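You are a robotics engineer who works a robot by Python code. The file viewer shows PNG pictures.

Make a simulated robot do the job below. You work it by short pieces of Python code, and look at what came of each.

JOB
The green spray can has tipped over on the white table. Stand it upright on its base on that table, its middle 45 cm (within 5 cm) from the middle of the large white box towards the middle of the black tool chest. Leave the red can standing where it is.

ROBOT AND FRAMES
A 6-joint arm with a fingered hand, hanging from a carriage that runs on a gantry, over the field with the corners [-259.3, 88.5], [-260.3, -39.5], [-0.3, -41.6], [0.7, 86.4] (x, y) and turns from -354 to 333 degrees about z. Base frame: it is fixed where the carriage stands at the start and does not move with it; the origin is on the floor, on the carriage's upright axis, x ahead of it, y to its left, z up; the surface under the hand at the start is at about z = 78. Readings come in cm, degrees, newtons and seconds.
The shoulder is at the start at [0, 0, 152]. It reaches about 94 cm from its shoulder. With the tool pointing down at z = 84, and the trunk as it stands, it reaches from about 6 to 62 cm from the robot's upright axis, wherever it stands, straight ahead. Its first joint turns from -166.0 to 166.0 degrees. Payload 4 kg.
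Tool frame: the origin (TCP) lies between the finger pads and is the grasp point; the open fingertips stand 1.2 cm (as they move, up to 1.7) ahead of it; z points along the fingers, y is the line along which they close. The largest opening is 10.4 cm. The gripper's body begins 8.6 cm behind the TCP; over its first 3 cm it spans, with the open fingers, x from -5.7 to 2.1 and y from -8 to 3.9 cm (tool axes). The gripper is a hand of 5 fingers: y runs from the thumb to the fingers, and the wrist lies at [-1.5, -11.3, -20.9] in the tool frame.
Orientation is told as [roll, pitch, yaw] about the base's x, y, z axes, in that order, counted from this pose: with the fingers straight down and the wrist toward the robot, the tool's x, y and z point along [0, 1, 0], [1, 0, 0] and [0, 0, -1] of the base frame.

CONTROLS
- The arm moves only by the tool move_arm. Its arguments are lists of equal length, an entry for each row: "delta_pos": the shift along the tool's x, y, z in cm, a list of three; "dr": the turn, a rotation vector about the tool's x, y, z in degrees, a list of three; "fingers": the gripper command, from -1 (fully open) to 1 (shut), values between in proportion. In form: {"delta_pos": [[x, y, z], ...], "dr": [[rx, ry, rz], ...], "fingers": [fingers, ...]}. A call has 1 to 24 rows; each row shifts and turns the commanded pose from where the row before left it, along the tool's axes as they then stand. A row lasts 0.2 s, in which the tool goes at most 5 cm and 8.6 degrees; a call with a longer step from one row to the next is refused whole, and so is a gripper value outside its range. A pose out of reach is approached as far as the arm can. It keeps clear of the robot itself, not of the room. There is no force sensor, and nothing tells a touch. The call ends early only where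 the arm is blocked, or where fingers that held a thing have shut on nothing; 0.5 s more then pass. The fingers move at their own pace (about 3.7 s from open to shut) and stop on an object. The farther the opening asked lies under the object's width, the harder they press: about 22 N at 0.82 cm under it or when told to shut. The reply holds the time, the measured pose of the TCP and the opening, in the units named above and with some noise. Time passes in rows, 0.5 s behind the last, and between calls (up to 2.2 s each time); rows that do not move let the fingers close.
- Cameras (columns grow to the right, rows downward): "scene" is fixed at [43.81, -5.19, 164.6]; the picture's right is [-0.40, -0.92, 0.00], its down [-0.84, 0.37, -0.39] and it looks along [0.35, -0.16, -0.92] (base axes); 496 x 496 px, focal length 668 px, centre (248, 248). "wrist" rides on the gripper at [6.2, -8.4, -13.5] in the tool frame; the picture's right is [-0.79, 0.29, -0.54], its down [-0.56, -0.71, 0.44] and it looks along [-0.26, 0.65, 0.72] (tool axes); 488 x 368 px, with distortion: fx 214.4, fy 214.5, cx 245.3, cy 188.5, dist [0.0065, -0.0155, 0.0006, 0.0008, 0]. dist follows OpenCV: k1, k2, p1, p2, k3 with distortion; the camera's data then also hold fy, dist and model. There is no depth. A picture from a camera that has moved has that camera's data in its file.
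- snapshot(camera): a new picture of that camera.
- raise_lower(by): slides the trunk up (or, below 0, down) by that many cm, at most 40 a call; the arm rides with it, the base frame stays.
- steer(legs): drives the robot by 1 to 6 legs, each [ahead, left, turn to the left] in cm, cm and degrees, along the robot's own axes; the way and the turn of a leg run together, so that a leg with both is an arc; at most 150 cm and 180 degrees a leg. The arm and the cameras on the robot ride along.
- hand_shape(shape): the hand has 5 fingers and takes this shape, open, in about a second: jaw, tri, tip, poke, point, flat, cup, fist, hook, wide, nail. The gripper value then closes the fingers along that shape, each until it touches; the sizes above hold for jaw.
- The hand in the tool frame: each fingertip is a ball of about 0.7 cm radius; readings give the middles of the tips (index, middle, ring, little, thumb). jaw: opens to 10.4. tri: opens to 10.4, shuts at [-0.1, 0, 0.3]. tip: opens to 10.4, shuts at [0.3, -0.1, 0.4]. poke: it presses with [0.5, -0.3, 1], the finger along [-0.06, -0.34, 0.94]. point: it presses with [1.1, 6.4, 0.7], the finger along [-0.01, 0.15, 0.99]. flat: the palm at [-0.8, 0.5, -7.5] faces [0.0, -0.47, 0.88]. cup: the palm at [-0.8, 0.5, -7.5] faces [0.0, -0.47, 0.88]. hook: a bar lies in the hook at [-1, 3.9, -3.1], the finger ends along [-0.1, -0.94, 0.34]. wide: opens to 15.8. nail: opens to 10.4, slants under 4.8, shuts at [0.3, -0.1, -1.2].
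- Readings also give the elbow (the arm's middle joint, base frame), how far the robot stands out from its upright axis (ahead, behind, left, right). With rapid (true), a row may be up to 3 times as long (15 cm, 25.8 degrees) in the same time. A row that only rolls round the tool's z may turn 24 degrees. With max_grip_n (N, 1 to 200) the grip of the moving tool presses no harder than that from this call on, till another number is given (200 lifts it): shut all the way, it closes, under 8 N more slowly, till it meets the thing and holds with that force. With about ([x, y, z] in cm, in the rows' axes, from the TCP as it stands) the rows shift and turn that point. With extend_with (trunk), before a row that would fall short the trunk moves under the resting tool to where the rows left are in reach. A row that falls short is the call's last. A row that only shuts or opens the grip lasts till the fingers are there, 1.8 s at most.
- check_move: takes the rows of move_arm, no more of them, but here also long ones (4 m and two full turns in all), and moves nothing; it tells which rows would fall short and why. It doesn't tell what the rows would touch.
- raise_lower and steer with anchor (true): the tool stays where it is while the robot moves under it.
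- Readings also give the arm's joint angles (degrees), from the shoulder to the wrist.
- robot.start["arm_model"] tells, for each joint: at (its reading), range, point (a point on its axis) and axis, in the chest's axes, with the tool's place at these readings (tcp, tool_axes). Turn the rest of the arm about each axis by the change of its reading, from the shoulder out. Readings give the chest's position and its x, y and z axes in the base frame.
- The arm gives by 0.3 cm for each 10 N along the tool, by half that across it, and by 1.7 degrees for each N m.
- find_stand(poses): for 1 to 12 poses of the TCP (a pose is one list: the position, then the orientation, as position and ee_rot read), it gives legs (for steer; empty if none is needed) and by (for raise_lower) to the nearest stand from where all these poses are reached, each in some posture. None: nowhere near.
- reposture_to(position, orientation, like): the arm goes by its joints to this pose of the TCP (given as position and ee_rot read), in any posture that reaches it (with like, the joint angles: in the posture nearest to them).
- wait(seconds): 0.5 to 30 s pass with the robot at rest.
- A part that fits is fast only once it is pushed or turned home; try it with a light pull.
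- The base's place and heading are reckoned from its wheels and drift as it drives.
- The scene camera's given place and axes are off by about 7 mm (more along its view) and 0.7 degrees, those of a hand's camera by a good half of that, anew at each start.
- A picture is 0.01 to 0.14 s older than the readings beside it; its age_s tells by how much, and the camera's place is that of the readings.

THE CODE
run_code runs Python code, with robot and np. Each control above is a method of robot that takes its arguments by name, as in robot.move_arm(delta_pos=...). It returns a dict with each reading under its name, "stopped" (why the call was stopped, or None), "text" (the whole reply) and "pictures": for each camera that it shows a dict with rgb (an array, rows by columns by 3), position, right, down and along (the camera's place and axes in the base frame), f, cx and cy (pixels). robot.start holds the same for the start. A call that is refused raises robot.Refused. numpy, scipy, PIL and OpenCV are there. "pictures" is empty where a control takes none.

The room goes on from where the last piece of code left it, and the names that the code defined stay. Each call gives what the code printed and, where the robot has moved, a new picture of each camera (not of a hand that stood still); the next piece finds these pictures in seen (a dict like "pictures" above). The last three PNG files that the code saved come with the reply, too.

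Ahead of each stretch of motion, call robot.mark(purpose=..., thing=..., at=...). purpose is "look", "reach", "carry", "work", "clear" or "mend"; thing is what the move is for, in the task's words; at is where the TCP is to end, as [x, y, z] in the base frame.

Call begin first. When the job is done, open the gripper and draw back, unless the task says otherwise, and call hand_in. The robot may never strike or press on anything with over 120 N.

Request:
begin()

```text
The code runs in /workdir/runs/start0.
time: 0.0
position: [48.54, -21.38, 106.33]
ee_rot: [-0.1, -0.2, -0.1]
finger_gap: 10.35
shape: jaw
fingertips: [[1.1, 5.81, 0.29], [-0.93, 5.94, 0.4], [-3.04, 5.88, -0.01], [-5.49, 5.54, -1.82], [-0.02, -5.91, 0.23]]
joint angles: [41.8, 23.5, 0.0, 93.3, -83.6, -66.2, 47.7]
elbow: [13.78, -12.41, 119.1]
trunk travel left (down, up): [-47.0, 12.8]
robot x, y, heading: [-0.23, -0.08, 0.2]
stands out: [56.1, 10.0, 10.0, 34.4]
chest position: [-0.06, -0.01, 151.99]
chest axes: [[1.0, 0.0, 0.0], [0.0, 1.0, 0.0], [0.0, 0.0, 1.0]]
at 0 s; pictures: scene, wrist
```

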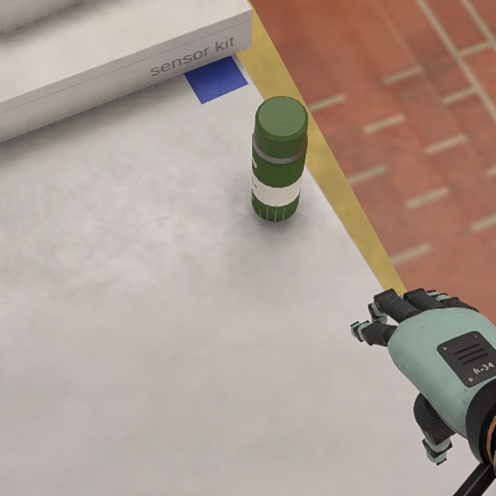

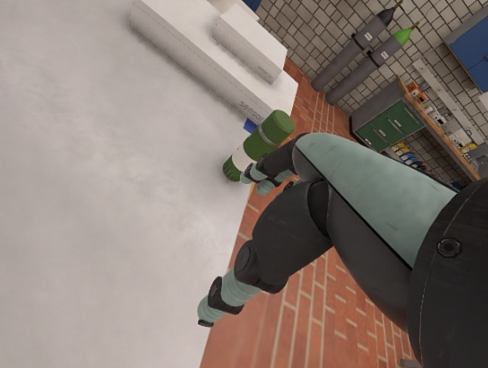

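```python
from PIL import Image
import json
s=robot.start
for k,v in s.items():
    if k not in('pictures',): print(k, v)
for c,p in s['pictures'].items():
    print(c,{k:v for k,v in p.items() if k!='rgb'})
    Image.fromarray(p['rgb']).resize((p['rgb'].shape[1]*2,p['rgb'].shape[0]*2),Image.LANCZOS).save(f'{c}0.png')
```

```text
stopped None
text time: 0.0
position: [48.54, -21.38, 106.33]
ee_rot: [-0.1, -0.2, -0.1]
finger_gap: 10.35
shape: jaw
fingertips: [[1.1, 5.81, 0.29], [-0.93, 5.94, 0.4], [-3.04, 5.88, -0.01], [-5.49, 5.54, -1.82], [-0.02, -5.91, 0.23]]
joint angles: [41.8, 23.5, 0.0, 93.3, -83.6, -66.2, 47.7]
elbow: [13.78, -12.41, 119.1]
trunk travel left (down, up): [-47.0, 12.8]
robot x, y, heading: [-0.23, -0.08, 0.2]
stands out: [56.1, 10.0, 10.0, 34.4]
chest position: [-0.06, -0.01, 151.99]
chest axes: [[1.0, 0.0, 0.0], [0.0, 1.0, 0.0], [0.0, 0.0, 1.0]]
time 0.0
position [48.54, -21.38, 106.33]
ee_rot [-0.1, -0.2, -0.1]
finger_gap 10.35
shape jaw
fingertips [[1.1, 5.81, 0.29], [-0.93, 5.94, 0.4], [-3.04, 5.88, -0.01], [-5.49, 5.54, -1.82], [-0.02, -5.91, 0.23]]
joint angles [41.8, 23.5, 0.0, 93.3, -83.6, -66.2, 47.7]
elbow [13.78, -12.41, 119.1]
trunk travel left (down, up) [-47.0, 12.8]
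robot x, y, heading [-0.23, -0.08, 0.2]
stands out [56.1, 10.0, 10.0, 34.4]
chest position [-0.06, -0.01, 151.99]
chest axes [[1.0, 0.0, 0.0], [0.0, 1.0, 0.0], [0.0, 0.0, 1.0]]
arm_model {'at': [41.78, 23.51, 0.0, 93.27, -83.65, -66.22, 47.65], 'range': [[-164.0, 164.0], [-66.0, 124.0], [0.0, 0.0], [2.0, 147.0], [-84.0, 84.0], [-115.0, 115.0], [-172.0, 172.0]], 'point': [[0.0, 0.0, 10.28], [0.0, 0.0, 0.0], [3.35, -3.0, -10.34], [13.75, -12.28, -32.97], [31.38, -28.04, -25.24], [37.13, -22.76, -24.85], [41.36, -22.78, -30.43]], 'axis': [[0.0, 0.0, -1.0], [-0.6663, -0.7457, 0.0], [0.0, 0.0, 0.0], [-0.6663, -0.7457, 0.0], [0.336, -0.3003, -0.8927], [0.5879, -0.6737, 0.4479], [0.6042, -0.0025, -0.7968]], 'slides': [False, False, False, False, False, False, False], 'tcp': [48.54, -21.32, -45.74], 'tool_axes': [[0.0016, 1.0, -0.0019], [1.0, -0.0015, 0.003], [0.003, -0.0019, -1.0]]}
scene {'position': array([ 43.81,  -5.19, 164.6 ]), 'right': array([-0.4014, -0.9159,  0.    ]), 'down': array([-0.8445,  0.3701, -0.387 ]), 'along': array([ 0.3545, -0.1553, -0.9221]), 'f': 667.6, 'cx': 248.0, 'cy': 248.0, 'age_s': 0.021}
wrist {'position': array([ 40.09, -15.19, 119.6 ]), 'right': array([ 0.2852, -0.7889,  0.5442]), 'down': array([-0.7055, -0.5572, -0.4379]), 'along': array([ 0.6488, -0.2591, -0.7156]), 'f': 214.4, 'cx': 245.3, 'cy': 188.5, 'fy': 214.5, 'dist': array([ 0.0065, -0.0155,  0.0006,  0.0008,  0.    ]), 'model': 'radial', 'age_s': 0.021}
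at 0 s; pictures: scene0.png, wrist0.png
```

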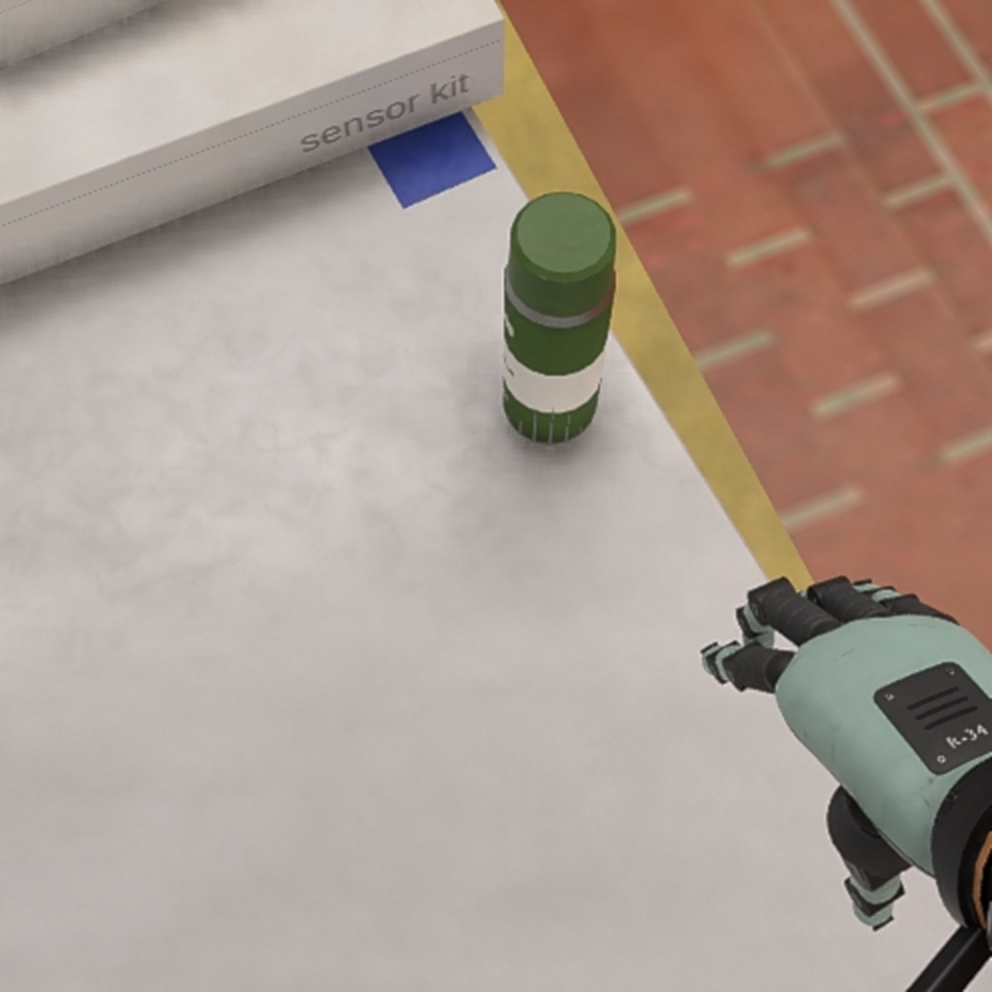

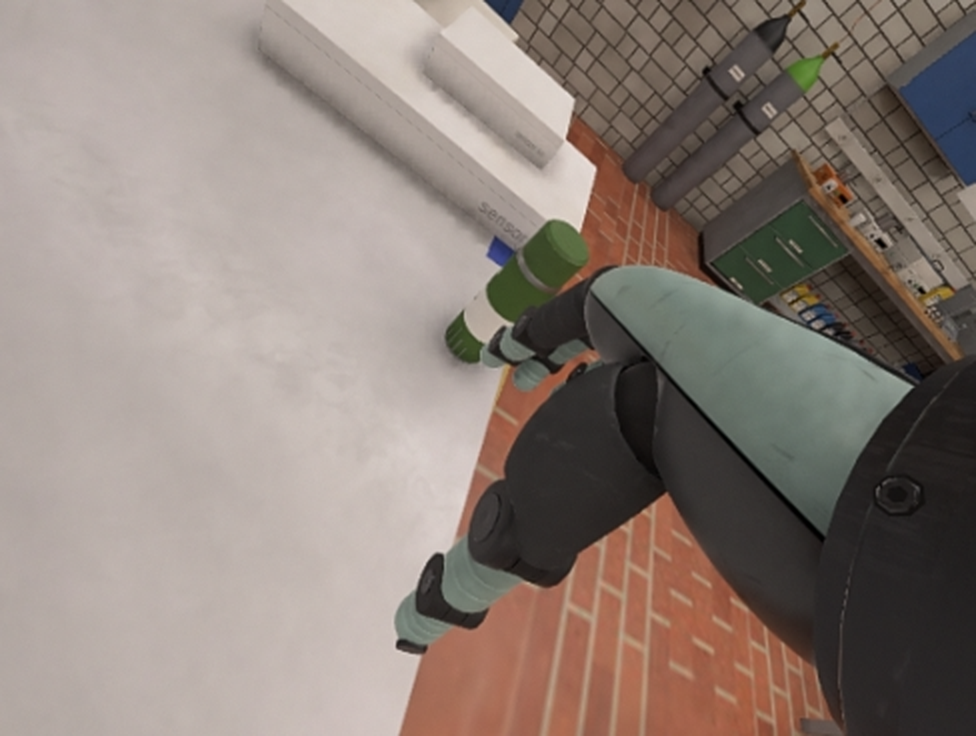

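```python
import cv2
from scipy.spatial.transform import Rotation as Rot
def ray(p,u,v):
    if 'dist' in p:
        K=np.array([[p['f'],0,p['cx']],[0,p['fy'],p['cy']],[0,0,1.]])
        x,y=cv2.undistortPoints(np.array([[[u,v]]],float),K,np.array(p['dist'],float))[0,0]
    else:
        x=(u-p['cx'])/p['f'];y=(v-p['cy'])/p['f']
    d=np.array(p['right'])*x+np.array(p['down'])*y+np.array(p['along'])
    return np.array(p['position'],float),d/np.linalg.norm(d)
def onz(p,u,v,z):
    o,d=ray(p,u,v);return o+d*(z-o[2])/d[2]
def tri(obs):
    A=np.zeros((3,3));b=np.zeros(3);R=[]
    for p,u,v in obs:
        o,d=ray(p,u,v);M=np.eye(3)-np.outer(d,d);A+=M;b+=M@o;R.append((o,M))
    x=np.linalg.solve(A,b)
    return x,[round(float(np.linalg.norm(M@(x-o))),2) for o,M in R]
def proj(p,X):
    X=np.atleast_2d(X)-p['position']
    c=np.stack([X@p['right'],X@p['down'],X@p['along']],1)
    if 'dist' in p:
        K=np.array([[p['f'],0,p['cx']],[0,p['fy'],p['cy']],[0,0,1.]])
        return cv2.projectPoints(c,np.zeros(3),np.zeros(3),K,np.array(p['dist'],float))[0][:,0]
    return np.stack([p['cx']+p['f']*c[:,0]/c[:,2],p['cy']+p['f']*c[:,1]/c[:,2]],1)
np.set_printoptions(precision=2,suppress=True)
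S0=s['pictures']['scene'];W0=s['pictures']['wrist']
print('can top',tri([(S0,281.5,116),(W0,283.5,121)]))
print('blue corner',tri([(S0,202,104),(W0,243,127.5)]))
print('box top corner',tri([(S0,252,10),(W0,290,112)]))
for u,v in [(247,84),(310,172),(385,288),(0,141),(251,48),(275,203)]:
    print((u,v),onz(S0,u,v,78))
for u,v in [(130,24),(200,367),(240,220),(0,0),(0,367),(0,180),(130,0)]:
    print('w',(u,v),onz(W0,u,v,78))
for u,v in [(298,84),(282,70),(135,0),(207,0)]:
    print('w top',(u,v),onz(W0,u,v,86))
```

```text
can top (array([ 83.96, -26.51,  96.83]), [0.65, 0.65])
blue corner (array([104.2 , -22.89,  74.6 ]), [0.75, 0.75])
box top corner (array([106.62, -32.04,  88.98]), [1.3, 1.3])
(247, 84) [102.72 -30.83  78.  ]
(310, 172) [ 84.58 -33.05  78.  ]
(385, 288) [ 64.1 -34.6  78. ]
(0, 141) [108.15   7.46  78.  ]
(251, 48) [108.87 -34.23  78.  ]
(275, 203) [ 82.01 -26.19  78.  ]
w (130, 24) [104.44  21.97  78.  ]
w (200, 367) [ 40.08 -34.53  78.  ]
w (240, 220) [ 68.31 -32.04  78.  ]
w (0, 0) [81.44 38.56 78.  ]
w (0, 367) [ 32.33 -10.17  78.  ]
w (0, 180) [50.81  6.25 78.  ]
w (130, 0) [115.08  29.48  78.  ]
w top (298, 84) [136.92 -31.71  86.  ]
w top (282, 70) [136.09 -22.78  86.  ]
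w top (135, 0) [102.28  20.57  86.  ]
w top (207, 0) [136.38  14.47  86.  ]
at 0 s; pictures: none, as the robot has not moved
```

```python
for u,v in [(0,495),(0,250),(250,495),(495,495)]:
    print((u,v),onz(S0,u,v,78),onz(S0,u,v,105))
im=Image.fromarray(S0['rgb']).crop((225,80,345,240)).resize((840,1120),Image.BICUBIC);im.save('a.png')
im=Image.fromarray(W0['rgb']).crop((120,0,330,200)).resize((1050,1000),Image.BICUBIC);im.save('b.png')
```

```text
(0, 495) [59.35 20.98 78.  ] [ 54.51  12.82 105.  ]
(0, 250) [90.81 12.26 78.  ] [ 76.16   6.82 105.  ]
(250, 495) [47.13 -6.91 78.  ] [ 46.1   -6.37 105.  ]
(495, 495) [ 35.16 -34.23  78.  ] [ 37.85 -25.18 105.  ]
at 0 s; pictures: a.png, b.png
```

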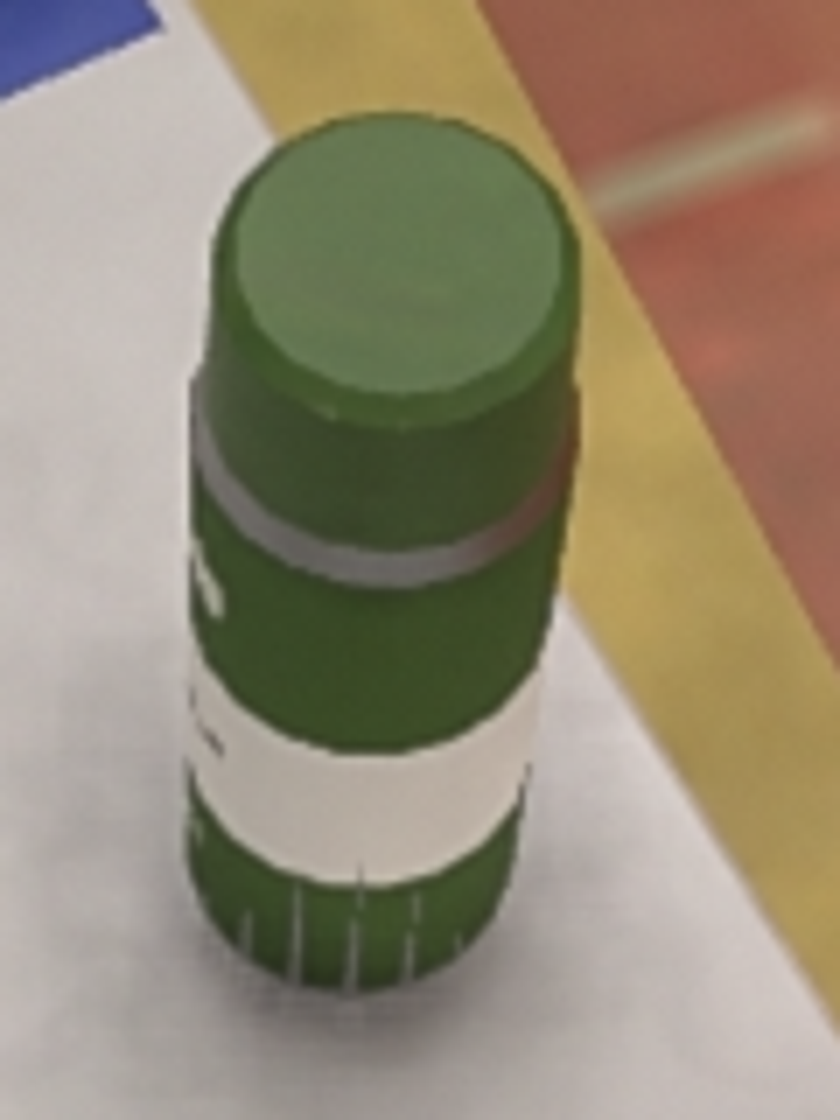

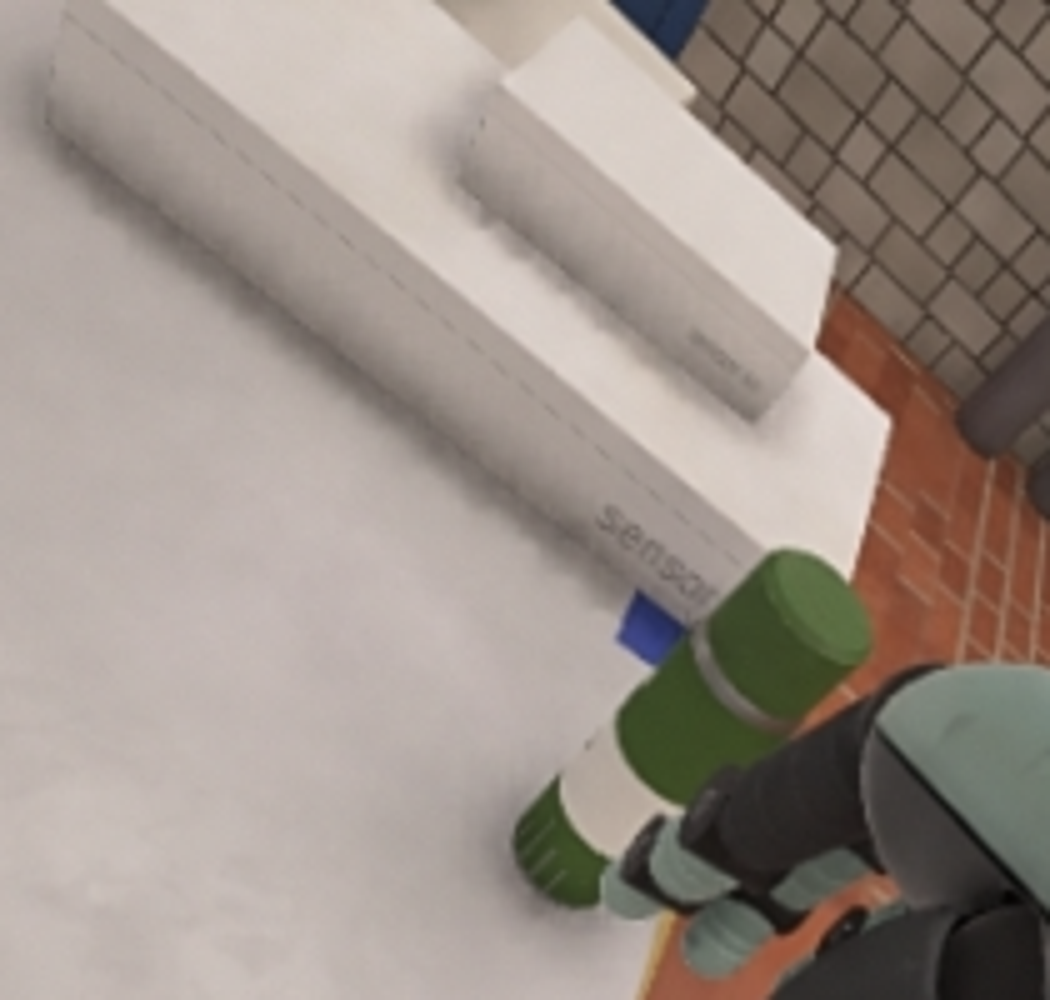

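```python
robot.mark(purpose="look",thing="the tipped green spray can and the black tool chest",at=[49.4,19.2,106.3])
r=robot.steer(legs=[[0,0,45]])
print(r['text'])
for c,p in r['pictures'].items(): print(c,{k:v for k,v in p.items() if k!='rgb'})
```

```text
time: 2.3
position: [49.57, 18.92, 106.28]
ee_rot: [-0.2, -0.2, 44.5]
finger_gap: 10.35
shape: jaw
fingertips: [[1.1, 5.81, 0.29], [-0.93, 5.94, 0.4], [-3.04, 5.88, -0.01], [-5.49, 5.54, -1.82], [-0.02, -5.91, 0.23]]
joint angles: [41.7, 23.5, 0.0, 93.3, -83.6, -66.3, 47.6]
elbow: [18.58, 0.86, 118.85]
trunk travel left (down, up): [-47.0, 12.8]
robot x, y, heading: [-0.01, 0.06, 44.3]
stands out: [56.1, 10.0, 10.0, 34.3]
chest position: [-0.06, -0.0, 151.99]
chest axes: [[0.7129, 0.7013, 0.0001], [-0.7013, 0.7129, 0.0002], [0.0, -0.0002, 1.0]]
at 2 s; pictures: scene, wrist
```

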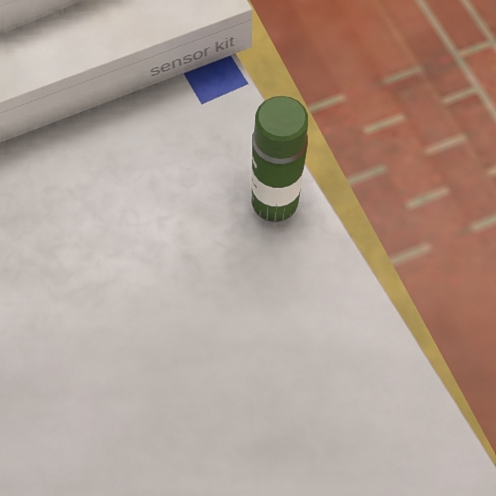

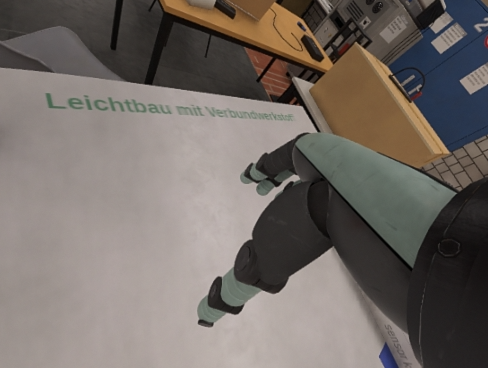

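```python
S1=seen['scene'];W1=seen['wrist']
print({k:v for k,v in W1.items() if k!='rgb'})
for u,v in [(0,68),(150,86),(300,105),(0,130),(0,250),(0,367),(200,367),(340,252),(385,345),(50,100)]:
    print('w',(u,v),onz(W1,u,v,78),onz(W1,u,v,104))
Image.fromarray(W1['rgb']).resize((1220,920),Image.BICUBIC).save('a.png')
```

```text
{'position': array([ 39.18,  17.35, 119.67]), 'right': array([ 0.76, -0.36,  0.55]), 'down': array([-0.11, -0.89, -0.43]), 'along': array([ 0.65,  0.27, -0.72]), 'f': 214.4, 'cx': 245.3, 'cy': 188.5, 'fy': 214.5, 'dist': array([ 0.01, -0.02,  0.  ,  0.  ,  0.  ]), 'model': 'radial', 'age_s': 0.042}
w (0, 68) [32.04 63.08 78.  ] [ 36.49  34.55 104.  ]
w (150, 86) [59.28 64.88 78.  ] [ 46.74  35.22 104.  ]
w (300, 105) [129.48  71.02  78.  ] [ 73.14  37.53 104.  ]
w (0, 130) [32.04 49.12 78.  ] [ 36.5  29.3 104. ]
w (0, 250) [31.46 29.39 78.  ] [ 36.28  21.88 104.  ]
w (0, 367) [30.19 15.34 78.  ] [ 35.8   16.59 104.  ]
w (200, 367) [52.86  3.36 78.  ] [ 44.32  12.09 104.  ]
w (340, 252) [104.55   6.65  78.  ] [ 63.76  13.33 104.  ]
w (385, 345) [104.42 -21.07  78.  ] [ 63.71   2.9  104.  ]
w (50, 100) [38.97 56.45 78.  ] [ 39.1   32.05 104.  ]
at 2 s; pictures: a.png
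```

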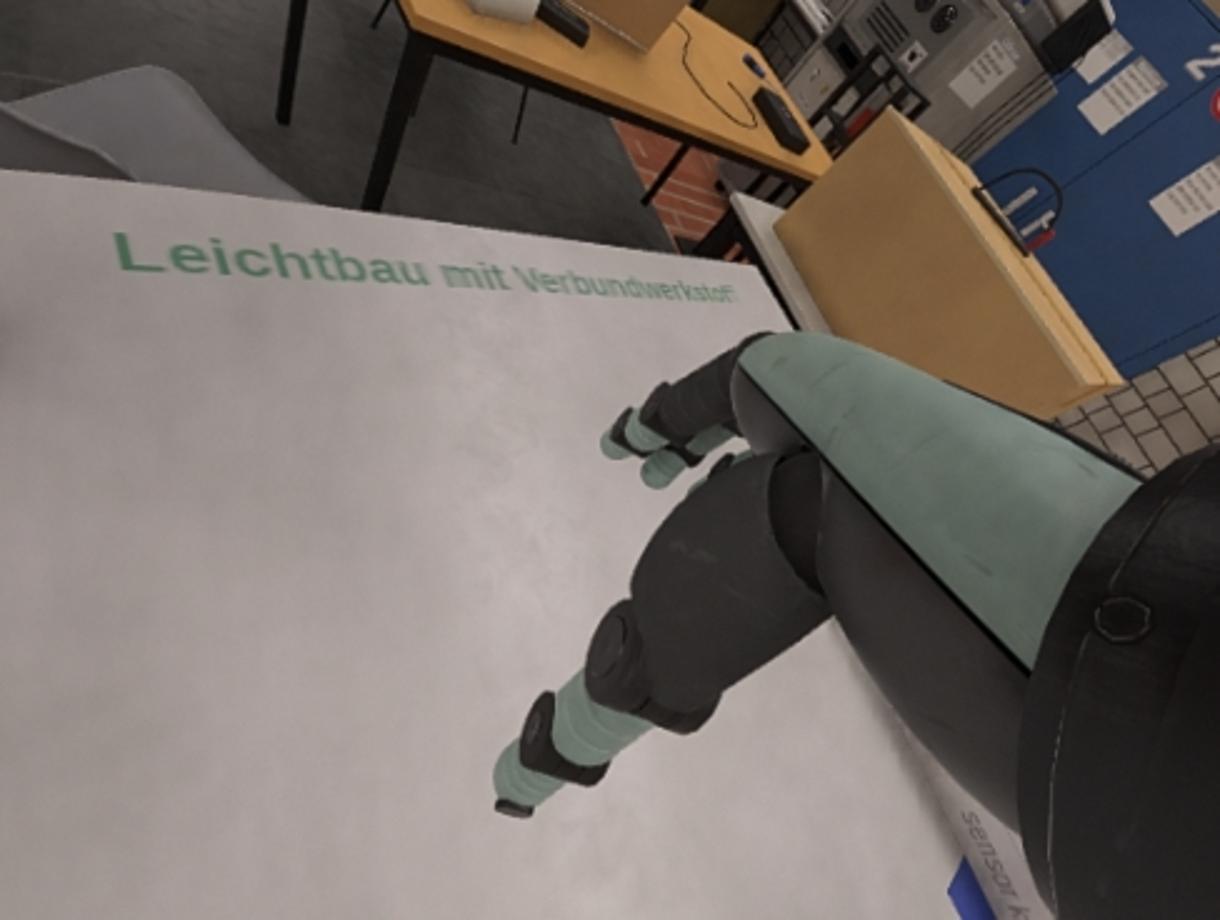

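```python
from scipy.optimize import least_squares
AM=s['arm_model']
q0=np.array(AM['at']);PT=np.array(AM['point']);AX=np.array(AM['axis']);RG=np.array(AM['range'])
R0=np.array([[0,1,0],[1,0,0],[0,0,-1.]]).T
def rpy2R(e): return Rot.from_euler('xyz',e,degrees=True).as_matrix()@R0
def R2rpy(R): return Rot.from_matrix(R@R0.T).as_euler('xyz',degrees=True)
def fk(q,chest=None,full=False):
    R=np.eye(3);t=np.zeros(3);pts=[]
    for i in range(7):
        pts.append(R@PT[i]+t)
        if i==2: continue
        a=AX[i]/np.linalg.norm(AX[i])
        Ri=Rot.from_rotvec(a*np.radians(q[i]-q0[i])).as_matrix()
        t=R@(PT[i]-Ri@PT[i])+t;R=R@Ri
    p=R@np.array(AM['tcp'])+t;Rt=R@Rot.from_matrix(np.array(AM['tool_axes']).T).as_matrix();pts=np.array(pts)
    if chest is not None:
        c,C=chest;p=C@p+c;Rt=C@Rt;pts=pts@C.T+c
    return (p,Rt,pts) if full else (p,Rt)
def chest_of(r): return np.array(r['chest position']),np.array(r['chest axes']).T
def mkchest(x,y,z,h): return np.array([x,y,z],float),Rot.from_euler('z',h,degrees=True).as_matrix()
IDX=[0,1,3,4,5,6]
def ik(p,R,chest,qi):
    def f(x):
        q=np.zeros(7);q[IDX]=x;pp,RR=fk(q,chest)
        return np.r_[pp-p,Rot.from_matrix(RR@R.T).as_rotvec()*30]
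    x0=np.clip(np.array(qi,float)[IDX],RG[IDX,0]+1e-3,RG[IDX,1]-1e-3)
    o=least_squares(f,x0,bounds=(RG[IDX,0],RG[IDX,1]),max_nfev=60)
    q=np.zeros(7);q[IDX]=o.x;return q,np.linalg.norm(o.fun)
CP=np.array([6.2,-8.4,-13.5]);
Rt0=rpy2R(s['ee_rot'])
CR,CD,CA=[Rt0.T@W0[k] for k in('right','down','along')]
def cam_at(p,R):
    c={k:v for k,v in W0.items() if k!='rgb'};c.update(position=p+R@CP,right=R@CR,down=R@CD,along=R@CA);return c
ch=chest_of(r);q=np.array(r['joint angles'])
p,R,pts=fk(q,ch,True);print(p,R2rpy(R),pts)
for yaw in (60,80,100,120,140,160):
    q,e=ik(np.array([45,20,110.]),rpy2R([0,0,yaw]),ch,q);print(yaw,q,round(e,2))
    c=cam_at(*fk(q,ch));print('   ',c['position'],c['along'],[onz(c,u,v,78)[:2].round() for u,v in[(0,0),(0,367),(200,367),(150,100)]])
```

```text
[ 49.49  18.89 106.25] [-0.17 -0.15 44.48] [[ -0.06  -0.   162.27]
 [ -0.06   0.   151.99]
 [  4.43   0.22 141.65]
 [ 18.35   0.92 119.02]
 [ 41.96   2.08 126.75]
 [ 42.36   9.88 127.15]
 [ 45.39  12.83 121.57]]
60 [ 39.92  19.34   0.    98.64 -84.   -60.53  38.03] 5.73
    [ 35.37  17.88 118.67] [ 0.64  0.42 -0.64] [array([18., 81.]), array([31., 15.]), array([56.,  8.]), array([49., 67.])]
80 [ 39.65  24.93   0.    84.24 -84.   -54.5   18.65] 9.2
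    [ 38.1   16.73 116.18] [ 0.52  0.57 -0.63] [array([ 9., 64.]), array([37., 12.]), array([62., 13.]), array([39., 62.])]
100 [ 41.95  66.6    0.     2.   -84.   -53.32 -22.06] 7.85
    [ 48.64  11.35 121.57] [-0.01  0.69 -0.72] [array([-43.,  47.]), array([39.,  2.]), array([61., 16.]), array([10., 55.])]
120 [ 38.58  66.23   0.     2.   -84.   -58.41 -35.4 ] 6.35
    [ 48.64  12.19 120.18] [-0.12  0.66 -0.74] [array([-22.,  20.]), array([47.,  1.]), array([64., 20.]), array([11., 40.])]
140 [ 35.21  65.86   0.     2.   -84.   -65.31 -49.5 ] 7.51
    [ 49.23  12.95 119.12] [-0.23  0.59 -0.78] [array([-5.,  0.]), array([56.,  1.]), array([66., 25.]), array([14., 25.])]
160 [ 32.03  65.48   0.     2.   -84.   -73.84 -64.71] 9.31
    [ 50.48  13.8  118.49] [-0.35  0.45 -0.82] [array([ 11., -15.]), array([64.,  4.]), array([66., 30.]), array([20., 13.])]
at 2 s; pictures: none, as the robot has not moved
```

```python
mask=np.ones((368,488),np.uint8)
cv2.fillPoly(mask,[np.array([(236,172),(296,130),(330,130),(460,185),(488,175),(488,368),(405,368),(400,315),(330,250),(285,295),(205,332),(192,310),(250,215)])],0)
gx,gy=np.meshgrid(np.arange(-90,31,8),np.arange(-34,65,8));G=np.c_[gx.ravel(),gy.ravel(),np.full(gx.size,82.)]
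wt=np.exp(G[:,0]/100);wt/=wt.sum()
def vis(c,G):
    X=G-c['position'];z=X@c['along'];u=c['cx']+c['f']*(X@c['right'])/z;v=c['cy']+c['f']*(X@c['down'])/z
    ok=(z>0)&(u>=0)&(u<487)&(v>=0)&(v<367);o=np.zeros(len(G),bool);o[ok]=mask[v[ok].astype(int),u[ok].astype(int)]>0;return o
HP=np.array([[1.1,5.8,1],[-5.5,5.5,-1],[0,-6,1],[6.2,-8.4,-13.5],[-5,7,-6],[8,-10,-13]])
qc=np.array(r['joint angles']);rng=np.random.default_rng(0);res=[]
for i in range(40000):
    q=qc+rng.uniform([-110,-60,0,-60,0,-45,-120],[20,40,0,50,160,160,100])
    if np.any(q<RG[:,0])or np.any(q>RG[:,1]):continue
    p,R,pts=fk(q,ch,True);H=np.vstack([p+HP@R.T,pts[3:]-[0,0,5]])
    if not np.all(((H[:,0]>38)&(H[:,2]>102))|(H[:,2]>122)|((H[:,2]>108)&(np.hypot(H[:,0],H[:,1])<22))):continue
    res.append(((vis(cam_at(p,R),G)*wt).sum(),np.abs(q-qc).max(),q,p,R2rpy(R)))
for lim in (40,60,80,100,170):
    b=sorted([x for x in res if x[1]<lim],key=lambda x:-x[0])[:3]
    for x in b: print(lim,round(x[0],2),x[2].round(),x[3].round(),x[4].round())
```

```text
40 0.03 [  4.  61.   0.  61. -66. -97.  81.] [ 48.  50. 126.] [ 2.  7. 24.]
40 0.03 [  57.   29.    0.   91.  -44. -101.   79.] [ 56.  -7. 110.] [  7.  15. -47.]
40 0.03 [  3.  49.   0.  72. -72. -77.  36.] [ 41.  53. 119.] [-11.   2.  77.]
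60 0.12 [ 22.  53.   0.  39. -75. -70.  98.] [ 47.  40. 108.] [26. 36. 16.]
60 0.11 [  57.   56.    0.   41.  -47. -105.   66.] [ 58.  -9. 110.] [-14.  36. -41.]
60 0.09 [ 19.  60.   0.  35. -79. -46.  67.] [ 45.  49. 118.] [38.  8. 56.]
80 0.36 [  31.   52.    0.   43.   -7. -111.  128.] [ 59.  16. 108.] [ -13.   26. -115.]
80 0.29 [  18.   56.    0.   45.  -10. -110.   78.] [ 54.  31. 113.] [-11.  36. -48.]
80 0.17 [   3.   50.    0.   52.  -11. -101.   -6.] [ 44.  41. 110.] [-3. 37. 57.]
100 0.36 [  31.   52.    0.   43.   -7. -111.  128.] [ 59.  16. 108.] [ -13.   26. -115.]
100 0.29 [  18.   56.    0.   45.  -10. -110.   78.] [ 54.  31. 113.] [-11.  36. -48.]
100 0.26 [  11.   61.    0.   49.    5. -110.  106.] [ 56.  41. 122.] [  0.  39. -78.]
170 0.48 [  24.   53.    0.   44.   29. -109.  121.] [ 59.  23. 109.] [ -16.   32. -138.]
170 0.43 [ 28.  60.   0. 142.  -7.  93. -26.] [  2.   2. 161.] [119.  70. 146.]
170 0.39 [  50.   58.    0.   36.   51. -107.  127.] [ 64.  -8. 110.] [-16.  29. 168.]
at 2 s; pictures: none, as the robot has not moved
```

```python
def score(q,lam):
    if np.any(q<RG[:,0]-1e-9)or np.any(q>RG[:,1]+1e-9):return -9,0
    p,R,pts=fk(q,ch,True);H=np.vstack([p+HP@R.T,pts[3:]-[0,0,5]])
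    if not np.all(((H[:,0]>38)&(H[:,2]>102))|(H[:,2]>114)|((H[:,2]>108)&(np.hypot(H[:,0],H[:,1])<22))):return -9,0
    v=(vis(cam_at(p,R),G)*wt).sum()
    return v-lam*np.linalg.norm((q-qc)*[1,1,0,1,.6,.6,.4])/100,v
for lam in (0.3,0.5):
  for t in range(4):
    best=None
    for i in range(800):
        q=qc+rng.uniform([-140,-60,0,-60,0,-45,-160],[20,40,0,50,160,100,120]);sc=score(q,lam)
        if best is None or sc[0]>best[0][0]:best=(sc,q)
    for i in range(1500):
        q=np.clip(best[1]+rng.normal(size=7)*rng.choice([2,6,15]),RG[:,0],RG[:,1]);sc=score(q,lam)
        if sc[0]>best[0][0]:best=(sc,q)
    p,R=fk(best[1],ch);c=cam_at(p,R);print(lam,np.array(best[0]),best[1].round(),p.round(),R2rpy(R).round(),c['position'].round(),c['along'])
```

```text
0.3 [0.05 0.11] [ 26.  21.   0.  90. -84. -60.  29.] [ 40.  32. 103.] [-4. -1. 78.] [ 31.  25. 116.] [ 0.44  0.58 -0.69]
0.3 [0.36 0.63] [  42.   52.    0.   48.    1. -115.  149.] [ 62.   3. 110.] [  -9.   24. -151.] [ 68.  -3. 125.] [-0.45  0.16 -0.88]
0.3 [0.38 0.65] [  39.   49.    0.   47.   -9. -113.  162.] [ 60.   6. 106.] [  -5.   20. -150.] [ 66.   1. 121.] [-0.48  0.09 -0.87]
0.3 [0.05 0.08] [ 38.  19.   0.  91. -84. -56.  49.] [ 43.  26. 103.] [11. -3. 51.] [ 35.  21. 117.] [ 0.51  0.46 -0.72]
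0.5 [0.2  0.61] [  42.   45.    0.   55.   -5. -115.  154.] [ 59.   3. 106.] [  -6.   23. -150.] [ 65.  -2. 121.] [-0.45  0.12 -0.88]
0.5 [0.03 0.07] [ 38.  20.   0.  91. -84. -57.  49.] [ 44.  25. 104.] [10. -2. 51.] [ 36.  21. 118.] [ 0.52  0.44 -0.73]
0.5 [0.03 0.07] [ 37.  20.   0.  92. -84. -59.  39.] [ 44.  25. 104.] [ 2. -2. 59.] [ 35.  20. 117.] [ 0.54  0.46 -0.7 ]
0.5 [0.21 0.66] [  36.   48.    0.   47.  -12. -115.  172.] [ 58.   8. 105.] [  -2.   17. -152.] [ 65.   5. 120.] [-0.49  0.05 -0.87]
at 2 s; pictures: none, as the robot has not moved
```

```python
for ql in ([40,58,0,35,-5,-112,155],[36,58,0,33,-15,-112,150],[36,60,0,28,-15,-112,140],[36,64,0,28,-15,-112,150]):
    ql=np.array(ql,float);p,R=fk(ql,ch);c=cam_at(p,R)
    print(ql,score(ql,0)[1],p,R2rpy(R),c['position'],c['along'])
    print('   ',[((u,v),ray(c,u,v)[1].round(2)) for u,v in[(0,0),(0,367),(200,367),(244,0),(487,0),(487,150)]])
    print('   path',[fk(qc+(ql-qc)*t,ch)[0].round() for t in np.linspace(0,1,6)])
```

```text
[  40.   58.    0.   35.   -5. -112.  155.] 0.5906499400454455 [ 62.09   5.28 109.7 ] [  -8.14   19.38 -149.42] [ 69.44   0.28 124.26] [-0.51  0.11 -0.85]
    [((0, 0), array([ 0.06, -0.66, -0.75])), ((0, 367), array([ 0.42,  0.27, -0.87])), ((200, 367), array([-0.03,  0.61, -0.79])), ((244, 0), array([-0.62, -0.53, -0.57])), ((487, 0), array([-0.98, -0.18, -0.07])), ((487, 150), array([-0.96,  0.23, -0.16]))]
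   path [array([ 49.,  19., 106.]), array([ 56.,  17., 107.]), array([ 61.,  15., 107.]), array([ 64.,  12., 107.]), array([ 64.,   8., 108.]), array([ 62.,   5., 110.])]
[  36.   58.    0.   33.  -15. -112.  150.] 0.4473422937685435 [ 60.35  10.18 108.73] [ -10.65   18.17 -131.54] [ 69.56   7.63 122.86] [-0.56 -0.05 -0.83]
    [((0, 0), array([ 0.23, -0.6 , -0.77])), ((0, 367), array([ 0.27,  0.4 , -0.87])), ((200, 367), array([-0.26,  0.58, -0.77])), ((244, 0), array([-0.44, -0.7 , -0.56])), ((487, 0), array([-0.87, -0.49, -0.04])), ((487, 150), array([-0.99, -0.09, -0.11]))]
   path [array([ 49.,  19., 106.]), array([ 55.,  18., 106.]), array([ 59.,  17., 106.]), array([ 62.,  15., 107.]), array([ 62.,  12., 107.]), array([ 60.,  10., 109.])]
[  36.   60.    0.   28.  -15. -112.  140.] 0.38596218309244046 [ 59.12  10.6  108.58] [ -16.33   17.86 -124.04] [ 69.75   8.92 121.83] [-0.61 -0.1  -0.79]
    [((0, 0), array([ 0.26, -0.51, -0.82])), ((0, 367), array([ 0.13,  0.48, -0.87])), ((200, 367), array([-0.41,  0.56, -0.72])), ((244, 0), array([-0.37, -0.73, -0.57])), ((487, 0), array([-0.79, -0.62, -0.  ])), ((487, 150), array([-0.97, -0.24, -0.05]))]
   path [array([ 49.,  19., 106.]), array([ 55.,  18., 106.]), array([ 59.,  17., 106.]), array([ 61.,  15., 106.]), array([ 61.,  13., 107.]), array([ 59.,  11., 109.])]
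[  36.   64.    0.   28.  -15. -112.  150.] 0.43653259946222933 [ 62.35  10.48 112.84] [  -9.97   18.94 -131.32] [ 71.32   7.89 127.13] [-0.55 -0.05 -0.84]
    [((0, 0), array([ 0.25, -0.59, -0.77])), ((0, 367), array([ 0.29,  0.4 , -0.87])), ((200, 367), array([-0.25,  0.58, -0.78])), ((244, 0), array([-0.43, -0.7 , -0.57])), ((487, 0), array([-0.87, -0.49, -0.06])), ((487, 150), array([-0.99, -0.09, -0.13]))]
   path [array([ 49.,  19., 106.]), array([ 55.,  18., 107.]), array([ 60.,  17., 108.]), array([ 63.,  15., 109.]), array([ 64.,  13., 110.]), array([ 62.,  10., 113.])]
at 2 s; pictures: none, as the robot has not moved
```

```python
def score2(q,lam):
    if np.any(q<RG[:,0]+2*(np.arange(7)!=2))or np.any(q>RG[:,1]+1e-9):return -9,0
    V=np.zeros(len(G),bool)
    for t in(0.5,1):
        p,R,pts=fk(qc+(q-qc)*t,ch,True);H=np.vstack([p+HP@R.T,pts[3:]-[0,0,5]])
        if not np.all(((H[:,0]>38)&(H[:,2]>102))|(H[:,2]>114)|((H[:,2]>108)&(np.hypot(H[:,0],H[:,1])<22))):return -9,0
        V|=vis(cam_at(p,R),G)
    v=(V*wt).sum()
    return v-lam*np.linalg.norm((q-qc)*[1,1,0,1,.6,.6,.4])/100,v
for lam in (0.15,0.3):
  for t in range(3):
    q=np.array([35,60,0,20,-80,-80,-80.])+rng.normal(size=7)*[3,3,0,3,0,3,15];best=(score2(q,lam),q)
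    for i in range(1500):
        q=best[1]+rng.normal(size=7)*rng.choice([2,6,15])*[1,1,0,1,1,1,1];sc=score2(q,lam)
        if sc[0]>best[0][0]:best=(sc,q)
    p,R=fk(best[1],ch);c=cam_at(p,R);print(lam,np.array(best[0]),best[1].round(),p.round(),R2rpy(R).round(),c['position'].round(),c['along'])
```

```text
0.15 [0.58 0.77] [  53.   74.    0.    6.  -33. -112. -130.] [ 57. -12. 115.] [ 19.  11. 164.] [ 62. -15. 131.] [-0.47  0.14 -0.87]
0.15 [0.59 0.79] [  59.   75.    0.    5.  -42. -113. -124.] [ 56. -18. 115.] [ 21.  12. 161.] [ 60. -21. 132.] [-0.46  0.14 -0.88]
0.15 [0.59 0.79] [  32.   74.    0.    4.  -36. -112. -120.] [ 57.   9. 114.] [ 24.  13. 180.] [ 62.   8. 131.] [-0.46 -0.05 -0.88]
0.3 [0.46 0.83] [  75.   74.    0.    4.   -7. -113.  -27.] [ 44. -27. 118.] [38. 63. 34.] [ 54. -24. 132.] [-0.42  0.   -0.91]
0.3 [0.09 0.41] [  19.   61.    0.   22.  -82.  -64. -114.] [ 49.  42. 109.] [ -32.   36. -160.] [ 55.  31. 120.] [-0.43  0.48 -0.76]
0.3 [-0.03  0.29] [ 21.  67.   0.   4. -82. -57. -34.] [ 43.  37. 108.] [  0.   2. 133.] [ 44.  27. 121.] [-0.24  0.62 -0.75]
at 2 s; pictures: none, as the robot has not moved
```

```python
gx2,gy2=np.meshgrid(np.arange(-260,61,8),np.arange(160,-161,-12));G2=np.c_[gx2.ravel(),gy2.ravel(),np.full(gx2.size,80.)]
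for ql in ([42,66,0,22,-45,-108,-120],[42,66,0,22,-45,-108,-80],[10,55,0,45,-80,-85,-60]):
    ql=np.array(ql,float);p,R=fk(ql,ch);c=cam_at(p,R)
    print(ql,score2(ql,0)[1],p,R2rpy(R),c['position'],c['along'])
    v1=vis(cam_at(*fk((ql+qc)/2,ch)),G2);v2=vis(c,G2)
    M=(v1*1+v2*2).reshape(gx2.shape)
    for row,y in zip(M,gy2[:,0]):print('%5d'%y,''.join('.12B'[k] for k in row))
```

```text
[  42.   66.    0.   22.  -45. -108. -120.] 0.5011360403710696 [ 62.88   0.79 112.89] [ 17.64  24.69 176.9 ] [ 64.25  -1.11 129.79] [-0.27  0.04 -0.96]
  160 .........................................
  148 .........................................
  136 .........................................
  124 .........................................
  112 .........................................
  100 .........................................
   88 .........................................
   76 .........................................
   64 ............................22222222....1
   52 ...........................222222222....1
   40 ............................22222222...11
   28 .............................2222222..11B
   16 ..............................222222.1111
    4 ...............................222222B111
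   -8 ...............................2222222BBB
  -20 ................................22222222B
  -32 .................................22222222
  -44 ..................................2222222
  -56 ...................................22222.
  -68 ....................................22...
  -80 .........................................
  -92 .........................................
 -104 .........................................
 -116 .........................................
 -128 .........................................
 -140 .........................................
 -152 .........................................
[  42.   66.    0.   22.  -45. -108.  -80.] 0.2896340932361261 [ 60.83  -0.61 113.75] [ 24.33  36.45 142.44] [ 59.14   0.59 130.69] [-0.09 -0.01 -1.  ]
  160 .........................................
  148 .........................................
  136 .........................................
  124 .........................................
  112 .........................................
  100 .........................................
   88 .........................................
   76 .........................................
   64 ....................................222..
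   52 ....................................22222
   40 ...................................2222BB
   28 ...................................222B11
   16 ..................................222BB11
    4 ..................................2222B11
   -8 .................................22222BBB
  -20 ................................2222222BB
  -32 ................................222222222
  -44 ...............................2222222222
  -56 .....................................2222
  -68 .........................................
  -80 .........................................
  -92 .........................................
 -104 .........................................
 -116 .........................................
 -128 .........................................
 -140 .........................................
 -152 .........................................
[ 10.  55.   0.  45. -80. -85. -60.] 0.11098409730597897 [ 50.19  42.24 111.33] [-14.35  41.36 165.85] [ 46.62  33.49 125.55] [ 0.04  0.43 -0.9 ]
  160 .......................................11
  148 .......................................11
  136 ................................2.....111
  124 ...............................222....11B
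  112 ..............................2222....11B
  100 .............................222222..111B
   88 .............................222222..1111
   76 ..............................222222.1111
   64 ................................2222.1111
   52 .................................222BBBBB
   40 ...................................2BBBBB
   28 ....................................BBBBB
   16 .....................................2BBB
    4 ........................................1
   -8 .........................................
  -20 .........................................
  -32 .........................................
  -44 .........................................
  -56 .........................................
  -68 .........................................
  -80 .........................................
  -92 .........................................
 -104 .........................................
 -116 .........................................
 -128 .........................................
 -140 .........................................
 -152 .........................................
at 2 s; pictures: none, as the robot has not moved
```

```python
for ql in ([42,58,0,35,5,-112,160],[25,62,0,28,10,-112,165],[20,64,0,24,25,-112,165]):
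    ql=np.array(ql,float);p,R=fk(ql,ch);c=cam_at(p,R)
    print(ql,score2(ql,0)[1],p,R2rpy(R),c['position'],c['along'])
    v1=vis(cam_at(*fk((ql+qc)/2,ch)),G2);v2=vis(c,G2)
    M=(v1*1+v2*2).reshape(gx2.shape)
    for row,y in zip(M,gy2[:,0]):print('%5d'%y,''.join('.12B'[k] for k in row))
```

```text
[  42.   58.    0.   35.    5. -112.  160.] 0.574606991965197 [ 62.26   2.33 109.7 ] [  -7.03   19.02 -165.77] [ 67.88  -4.29 124.39] [-0.46  0.24 -0.86]
  160 .........................................
  148 .........................................
  136 .........................................
  124 ...............222.......................
  112 ...........2222222222....................
  100 .......2222222222222222..................
   88 ....222222222222222222222...........22...
   76 22222222222222222222222222..........222..
   64 2222222222222222222222222222........2222.
   52 22222222222222222222222222222........222B
   40 2222222222222222222222222222222......22BB
   28 22222222222222222222222222222222......111
   16 ......222222222222222222222222222....11.B
    4 .............22222222222222222222222BBB22
   -8 .....................222222222222222BB222
  -20 ............................2222222222222
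  -32 ...................................22222B
  -44 .......................................11
  -56 .......................................11
  -68 .........................................
  -80 .........................................
  -92 .........................................
 -104 .........................................
 -116 .........................................
 -128 .........................................
 -140 .........................................
 -152 .........................................
[  25.   62.    0.   28.   10. -112.  165.] 0.5832258855636603 [ 58.63  19.8  110.66] [  -5.78   15.61 -158.09] [ 65.75  14.55 125.26] [-0.53  0.14 -0.84]
  160 .........................................
  148 .........................................
  136 .........22..............................
  124 ...22222222222...........................
  112 222222222222222222.......................
  100 22222222222222222222..............22.....
   88 2222222222222222222222............222....
   76 222222222222222222222222...........222...
   64 22222222222222222222222222.........222221
   52 2222222222222222222222222222.........22BB
   40 222222222222222222222222222222........111
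   28 2222222222222222222222222222222......1B2B
   16 222222222222222222222222222222222222BB222
    4 222222222222222222222222222222222222BBB22
   -8 22222222222222222222222222222222222222222
  -20 ................222222222222222222222222B
  -32 .......................................11
  -44 .......................................11
  -56 .........................................
  -68 .........................................
  -80 .........................................
  -92 .........................................
 -104 .........................................
 -116 .........................................
 -128 .........................................
 -140 .........................................
 -152 .........................................
[  20.   64.    0.   24.   25. -112.  165.] 0.5422313922630791 [ 56.19  23.97 110.98] [  -5.33   13.66 -167.97] [ 62.75  17.77 125.46] [-0.52  0.22 -0.82]
  160 22222222222222222........................
  148 2222222222222222222......................
  136 222222222222222222222....................
  124 2222222222222222222222...................
  112 22222222222222222222222.............2....
  100 2222222222222222222222222..........222...
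   88 22222222222222222222222222..........222..
   76 222222222222222222222222222.........2222.
   64 22222222222222222222222222222.......22221
   52 222222222222222222222222222222.........BB
   40 2222222222222222222222222222222.......111
   28 ....2222222222222222222222222222222..B22B
   16 ............222222222222222222222222BBB22
    4 ....................2222222222222222B2222
   -8 ............................222222222222.
  -20 ....................................22211
  -32 ......................................111
  -44 ........................................1
  -56 .........................................
  -68 .........................................
  -80 .........................................
  -92 .........................................
 -104 .........................................
 -116 .........................................
 -128 .........................................
 -140 .........................................
 -152 .........................................
at 2 s; pictures: none, as the robot has not moved
```

```python
for ql in ([-20,45,0,72,-82,-66,40],[-20,60,0,45,-82,-60,10],[-20,65,0,35,-82,-55,0]):
    ql=np.array(ql,float);p,R=fk(ql,ch);c=cam_at(p,R)
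    print(ql,score2(ql,0)[1],p,R2rpy(R),c['position'],c['along'])
    print('   path',[fk(qc+(ql-qc)*t,ch)[0].round() for t in np.linspace(0,1,6)])
    v1=vis(cam_at(*fk((ql+qc)/2,ch)),G2);v2=vis(c,G2)
    M=(v1*1+v2*2).reshape(gx2.shape)
    for row,y in zip(M[:16],gy2[:,0]):print('%5d'%y,''.join('.12B'[k] for k in row))
```

```text
[-20.  45.   0.  72. -82. -66.  40.] 0 [ 12.    62.8  115.57] [ -4.26  -0.78 110.95] [  8.35  52.22 128.46] [ 0.05  0.72 -0.69]
   path [array([ 49.,  19., 106.]), array([ 47.,  30., 108.]), array([ 42.,  40., 109.]), array([ 34.,  49., 111.]), array([ 24.,  57., 113.]), array([ 12.,  63., 116.])]
  160 ........................2222222222.111111
  148 ........................2222222222.111111
  136 ........................22222222221111111
  124 .........................2222222221111111
  112 .........................22222222B11111BB
  100 .........................2222222BBB1111BB
   88 ..........................222222BBBB11BB2
   76 ..........................2222222BBB1BBB.
   64 .............................22222BBB111.
   52 ................................22211111.
   40 ....................................111.1
   28 .........................................
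   16 .........................................
    4 .........................................
   -8 .........................................
  -20 .........................................
[-20.  60.   0.  45. -82. -60.  10.] 0.1412902673019113 [ 12.66  66.06 118.03] [ -9.41   3.01 137.17] [ 12.68  54.7  130.76] [-0.2   0.69 -0.7 ]
   path [array([ 49.,  19., 106.]), array([ 48.,  30., 108.]), array([ 43.,  41., 110.]), array([ 36.,  52., 112.]), array([ 25.,  60., 115.]), array([ 13.,  66., 118.])]
  160 ..................22222222222.....1111BBB
  148 ...................2222222222....1111BBBB
  136 ....................2222222222...1111BBBB
  124 .....................2222222222..1111BBBB
  112 ......................222222222.11111BBB.
  100 .......................222222222BB111BB1.
   88 ........................22222222BBB11B1..
   76 .........................2222222BBBBBB1..
   64 ..........................2222222BBBB111.
   52 ...........................2222222BB1111.
   40 ....................................11111
   28 .........................................
   16 .........................................
    4 .........................................
   -8 .........................................
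  -20 .........................................
[-20.  65.   0.  35. -82. -55.   0.] 0.16503560552519533 [ 11.36  66.88 119.3 ] [ -9.91   0.58 146.3 ] [ 13.57  55.28 131.62] [-0.32  0.67 -0.67]
   path [array([ 49.,  19., 106.]), array([ 48.,  30., 108.]), array([ 44.,  42., 110.]), array([ 36.,  53., 112.]), array([ 25.,  61., 116.]), array([ 11.,  67., 119.])]
  160 ...........222222222222222......111BBBBBB
  148 .............22222222222222.....111BBBBB1
  136 ...............2222222222222....1111BBBB1
  124 ................2222222222222...1111BBB1.
  112 ..................222222222222..1111BB11.
  100 ....................222222222222BB11BB1..
   88 .....................2222222222BBBB1B11..
   76 .......................22222222BBBBBB11..
   64 ........................22222222BBBB1111.
   52 ..........................22222222B11111.
   40 ....................................1111.
   28 .........................................
   16 .........................................
    4 .........................................
   -8 .........................................
  -20 .........................................
at 2 s; pictures: none, as the robot has not moved
```

```python
gx,gy=np.meshgrid(np.arange(-250,31,10),np.arange(-94,107,10));G=np.c_[gx.ravel(),gy.ravel(),np.full(gx.size,84.)]
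wt=np.exp(G[:,0]/130)*np.where((G[:,1]>-36)&(G[:,1]<66),1,.3)*np.where(np.hypot(G[:,0]-20,G[:,1]-47)<12,8,1);wt/=wt.sum()
def score3(q,lam):
    if q[3]<24 or q[5]<-112 or q[6]>168: return -9,0
    return score(q,lam)
for lam in (0.1,0.2):
  for t in range(3):
    q=np.array([15,62,0,28,0,-108,150.])+rng.normal(size=7)*[8,3,0,1,10,1,5];best=(score3(q,lam),q)
    for i in range(1500):
        q=best[1]+rng.normal(size=7)*rng.choice([1,4,10])*[1,1,0,1,1,1,1];sc=score3(q,lam)
        if sc[0]>best[0][0]:best=(sc,q)
    p,R=fk(best[1],ch);c=cam_at(p,R);print(lam,np.array(best[0]),best[1].round(),p.round(),R2rpy(R).round(),c['position'].round(),c['along'])
v2=vis(c,G2)
for row,y in zip(v2.reshape(gx2.shape),gy2[:,0]):print('%5d'%y,''.join('.2'[int(k)] for k in row))
```

```text
0.1 [0.52 0.62] [  24.   55.    0.   31.  -11. -112.  167.] [ 55.  21. 105.] [  -6.   13. -138.] [ 64.  18. 119.] [-0.58 -0.08 -0.81]
0.1 [0.55 0.65] [  43.   59.    0.   29.    7. -112.  139.] [ 60.   3. 108.] [ -16.   18. -151.] [ 69.  -3. 121.] [-0.58  0.19 -0.79]
0.1 [0.54 0.64] [  35.   56.    0.   31.   -8. -112.  159.] [ 58.  10. 105.] [  -9.   13. -145.] [ 67.   7. 119.] [-0.6   0.03 -0.8 ]
0.2 [0.45 0.65] [  44.   57.    0.   27.   -0. -111.  149.] [ 58.   1. 105.] [ -14.   13. -154.] [ 67.  -4. 118.] [-0.62  0.16 -0.77]
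0.2 [0.44 0.64] [  27.   56.    0.   30.  -10. -112.  165.] [ 56.  18. 105.] [  -7.   12. -141.] [ 65.  15. 119.] [-0.6  -0.04 -0.8 ]
0.2 [0.44 0.65] [  37.   59.    0.   26.   -9. -111.  160.] [ 58.   8. 106.] [ -10.   12. -148.] [ 68.   4. 120.] [-0.62  0.05 -0.79]
  160 .........................................
  148 .........................................
  136 .........................................
  124 .........................................
  112 .........................................
  100 .........................................
   88 222222..........................2........
   76 222222222......................2222......
   64 2222222222222...................2222.....
   52 2222222222222222.................22222...
   40 22222222222222222222..............22222..
   28 22222222222222222222222.................2
   16 222222222222222222222222222...........222
    4 222222222222222222222222222222........222
   -8 22222222222222222222222222222222222222222
  -20 22222222222222222222222222222222222222222
  -32 22222222222222222222222222222222222222222
  -44 22222222222222222222222222222222222......
  -56 22222222222222222222222222222............
  -68 2222222222222222222222...................
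  -80 2222222222222222.........................
  -92 222222222................................
 -104 222......................................
 -116 .........................................
 -128 .........................................
 -140 .........................................
 -152 .........................................
at 2 s; pictures: none, as the robot has not moved
```

```python
def rows_from(p,R,poses):
    D=[];DR=[]
    for pp,RR in poses:
        D.append((R.T@(pp-p)).tolist());DR.append(np.degrees(Rot.from_matrix(R.T@RR).as_rotvec()).tolist());p,R=pp,RR
    return D,DR
ql=np.array([30,60,0,28,-8,-110,160.]);p,R=fk(ql,ch)
print(p,R2rpy(R))
robot.mark(purpose="look",thing="the tipped green spray can, the red can and the black tool chest",at=p.round(1).tolist())
r=robot.reposture_to(position=p.tolist(),orientation=R2rpy(R).tolist(),like=ql.tolist())
print(r['text'])
```

```text
[ 59.33  15.67 108.31] [  -7.94   16.18 -141.04]
time: 5.5
position: [59.46, 15.65, 108.3]
ee_rot: [-8.0, 16.2, -141.1]
finger_gap: 10.36
shape: jaw
fingertips: [[1.1, 5.81, 0.29], [-0.93, 5.94, 0.4], [-3.04, 5.88, -0.01], [-5.49, 5.54, -1.82], [-0.02, -5.91, 0.23]]
joint angles: [30.0, 59.9, 0.0, 28.1, -7.7, -110.0, 159.8]
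elbow: [33.41, 8.67, 136.28]
trunk travel left (down, up): [-47.0, 12.8]
robot x, y, heading: [-0.01, 0.06, 44.3]
stands out: [64.3, 9.8, 9.7, 41.0]
chest position: [-0.04, -0.01, 152.01]
chest axes: [[0.713, 0.7012, 0.0002], [-0.7012, 0.713, -0.0001], [-0.0002, -0.0001, 1.0]]
at 5 s; pictures: scene, wrist
```

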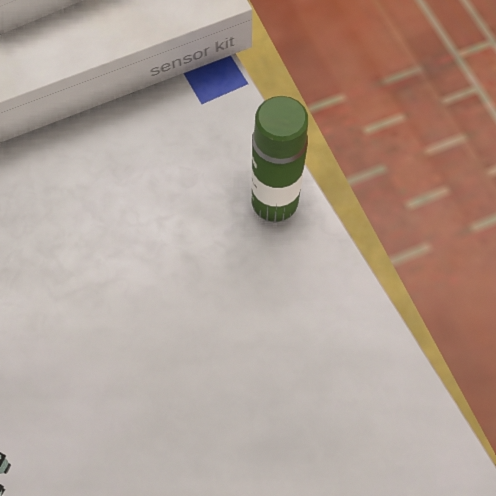

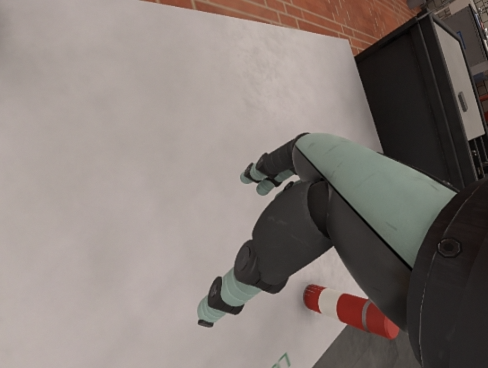

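```python
S2=seen['scene'];W2=seen['wrist']
print({k:v for k,v in W2.items() if k!='rgb'})
for u,v in [(349,40),(140,0),(380,150),(310,296),(313,367),(348,325),(0,40),(0,367)]:
    print('w',(u,v),onz(W2,u,v,78))
Image.fromarray(W2['rgb']).resize((1220,920),Image.BICUBIC).save('a.png')
g=(255*(W2['rgb']/255.)**0.55).astype(np.uint8)
Image.fromarray(g).crop((328,0,488,210)).resize((960,1260),Image.BICUBIC).save('b.png')
```

```text
{'position': array([ 67.92,  12.26, 122.58]), 'right': array([-0.8 ,  0.26,  0.54]), 'down': array([ 0.22,  0.97, -0.14]), 'along': array([-0.56,  0.01, -0.83]), 'f': 214.4, 'cx': 245.3, 'cy': 188.5, 'fy': 214.5, 'dist': array([ 0.01, -0.02,  0.  ,  0.  ,  0.  ]), 'model': 'radial', 'age_s': 0.042}
w (349, 40) [-36.96 -39.18  78.  ]
w (140, 0) [ 51.54 -32.88  78.  ]
w (380, 150) [-37.98  11.84  78.  ]
w (310, 296) [26.12 46.55 78.  ]
w (313, 367) [31.75 63.56 78.  ]
w (348, 325) [13.67 62.56 78.  ]
w (0, 40) [ 75.85 -20.59  78.  ]
w (0, 367) [84.93 27.23 78.  ]
at 5 s; pictures: a.png, b.png
```

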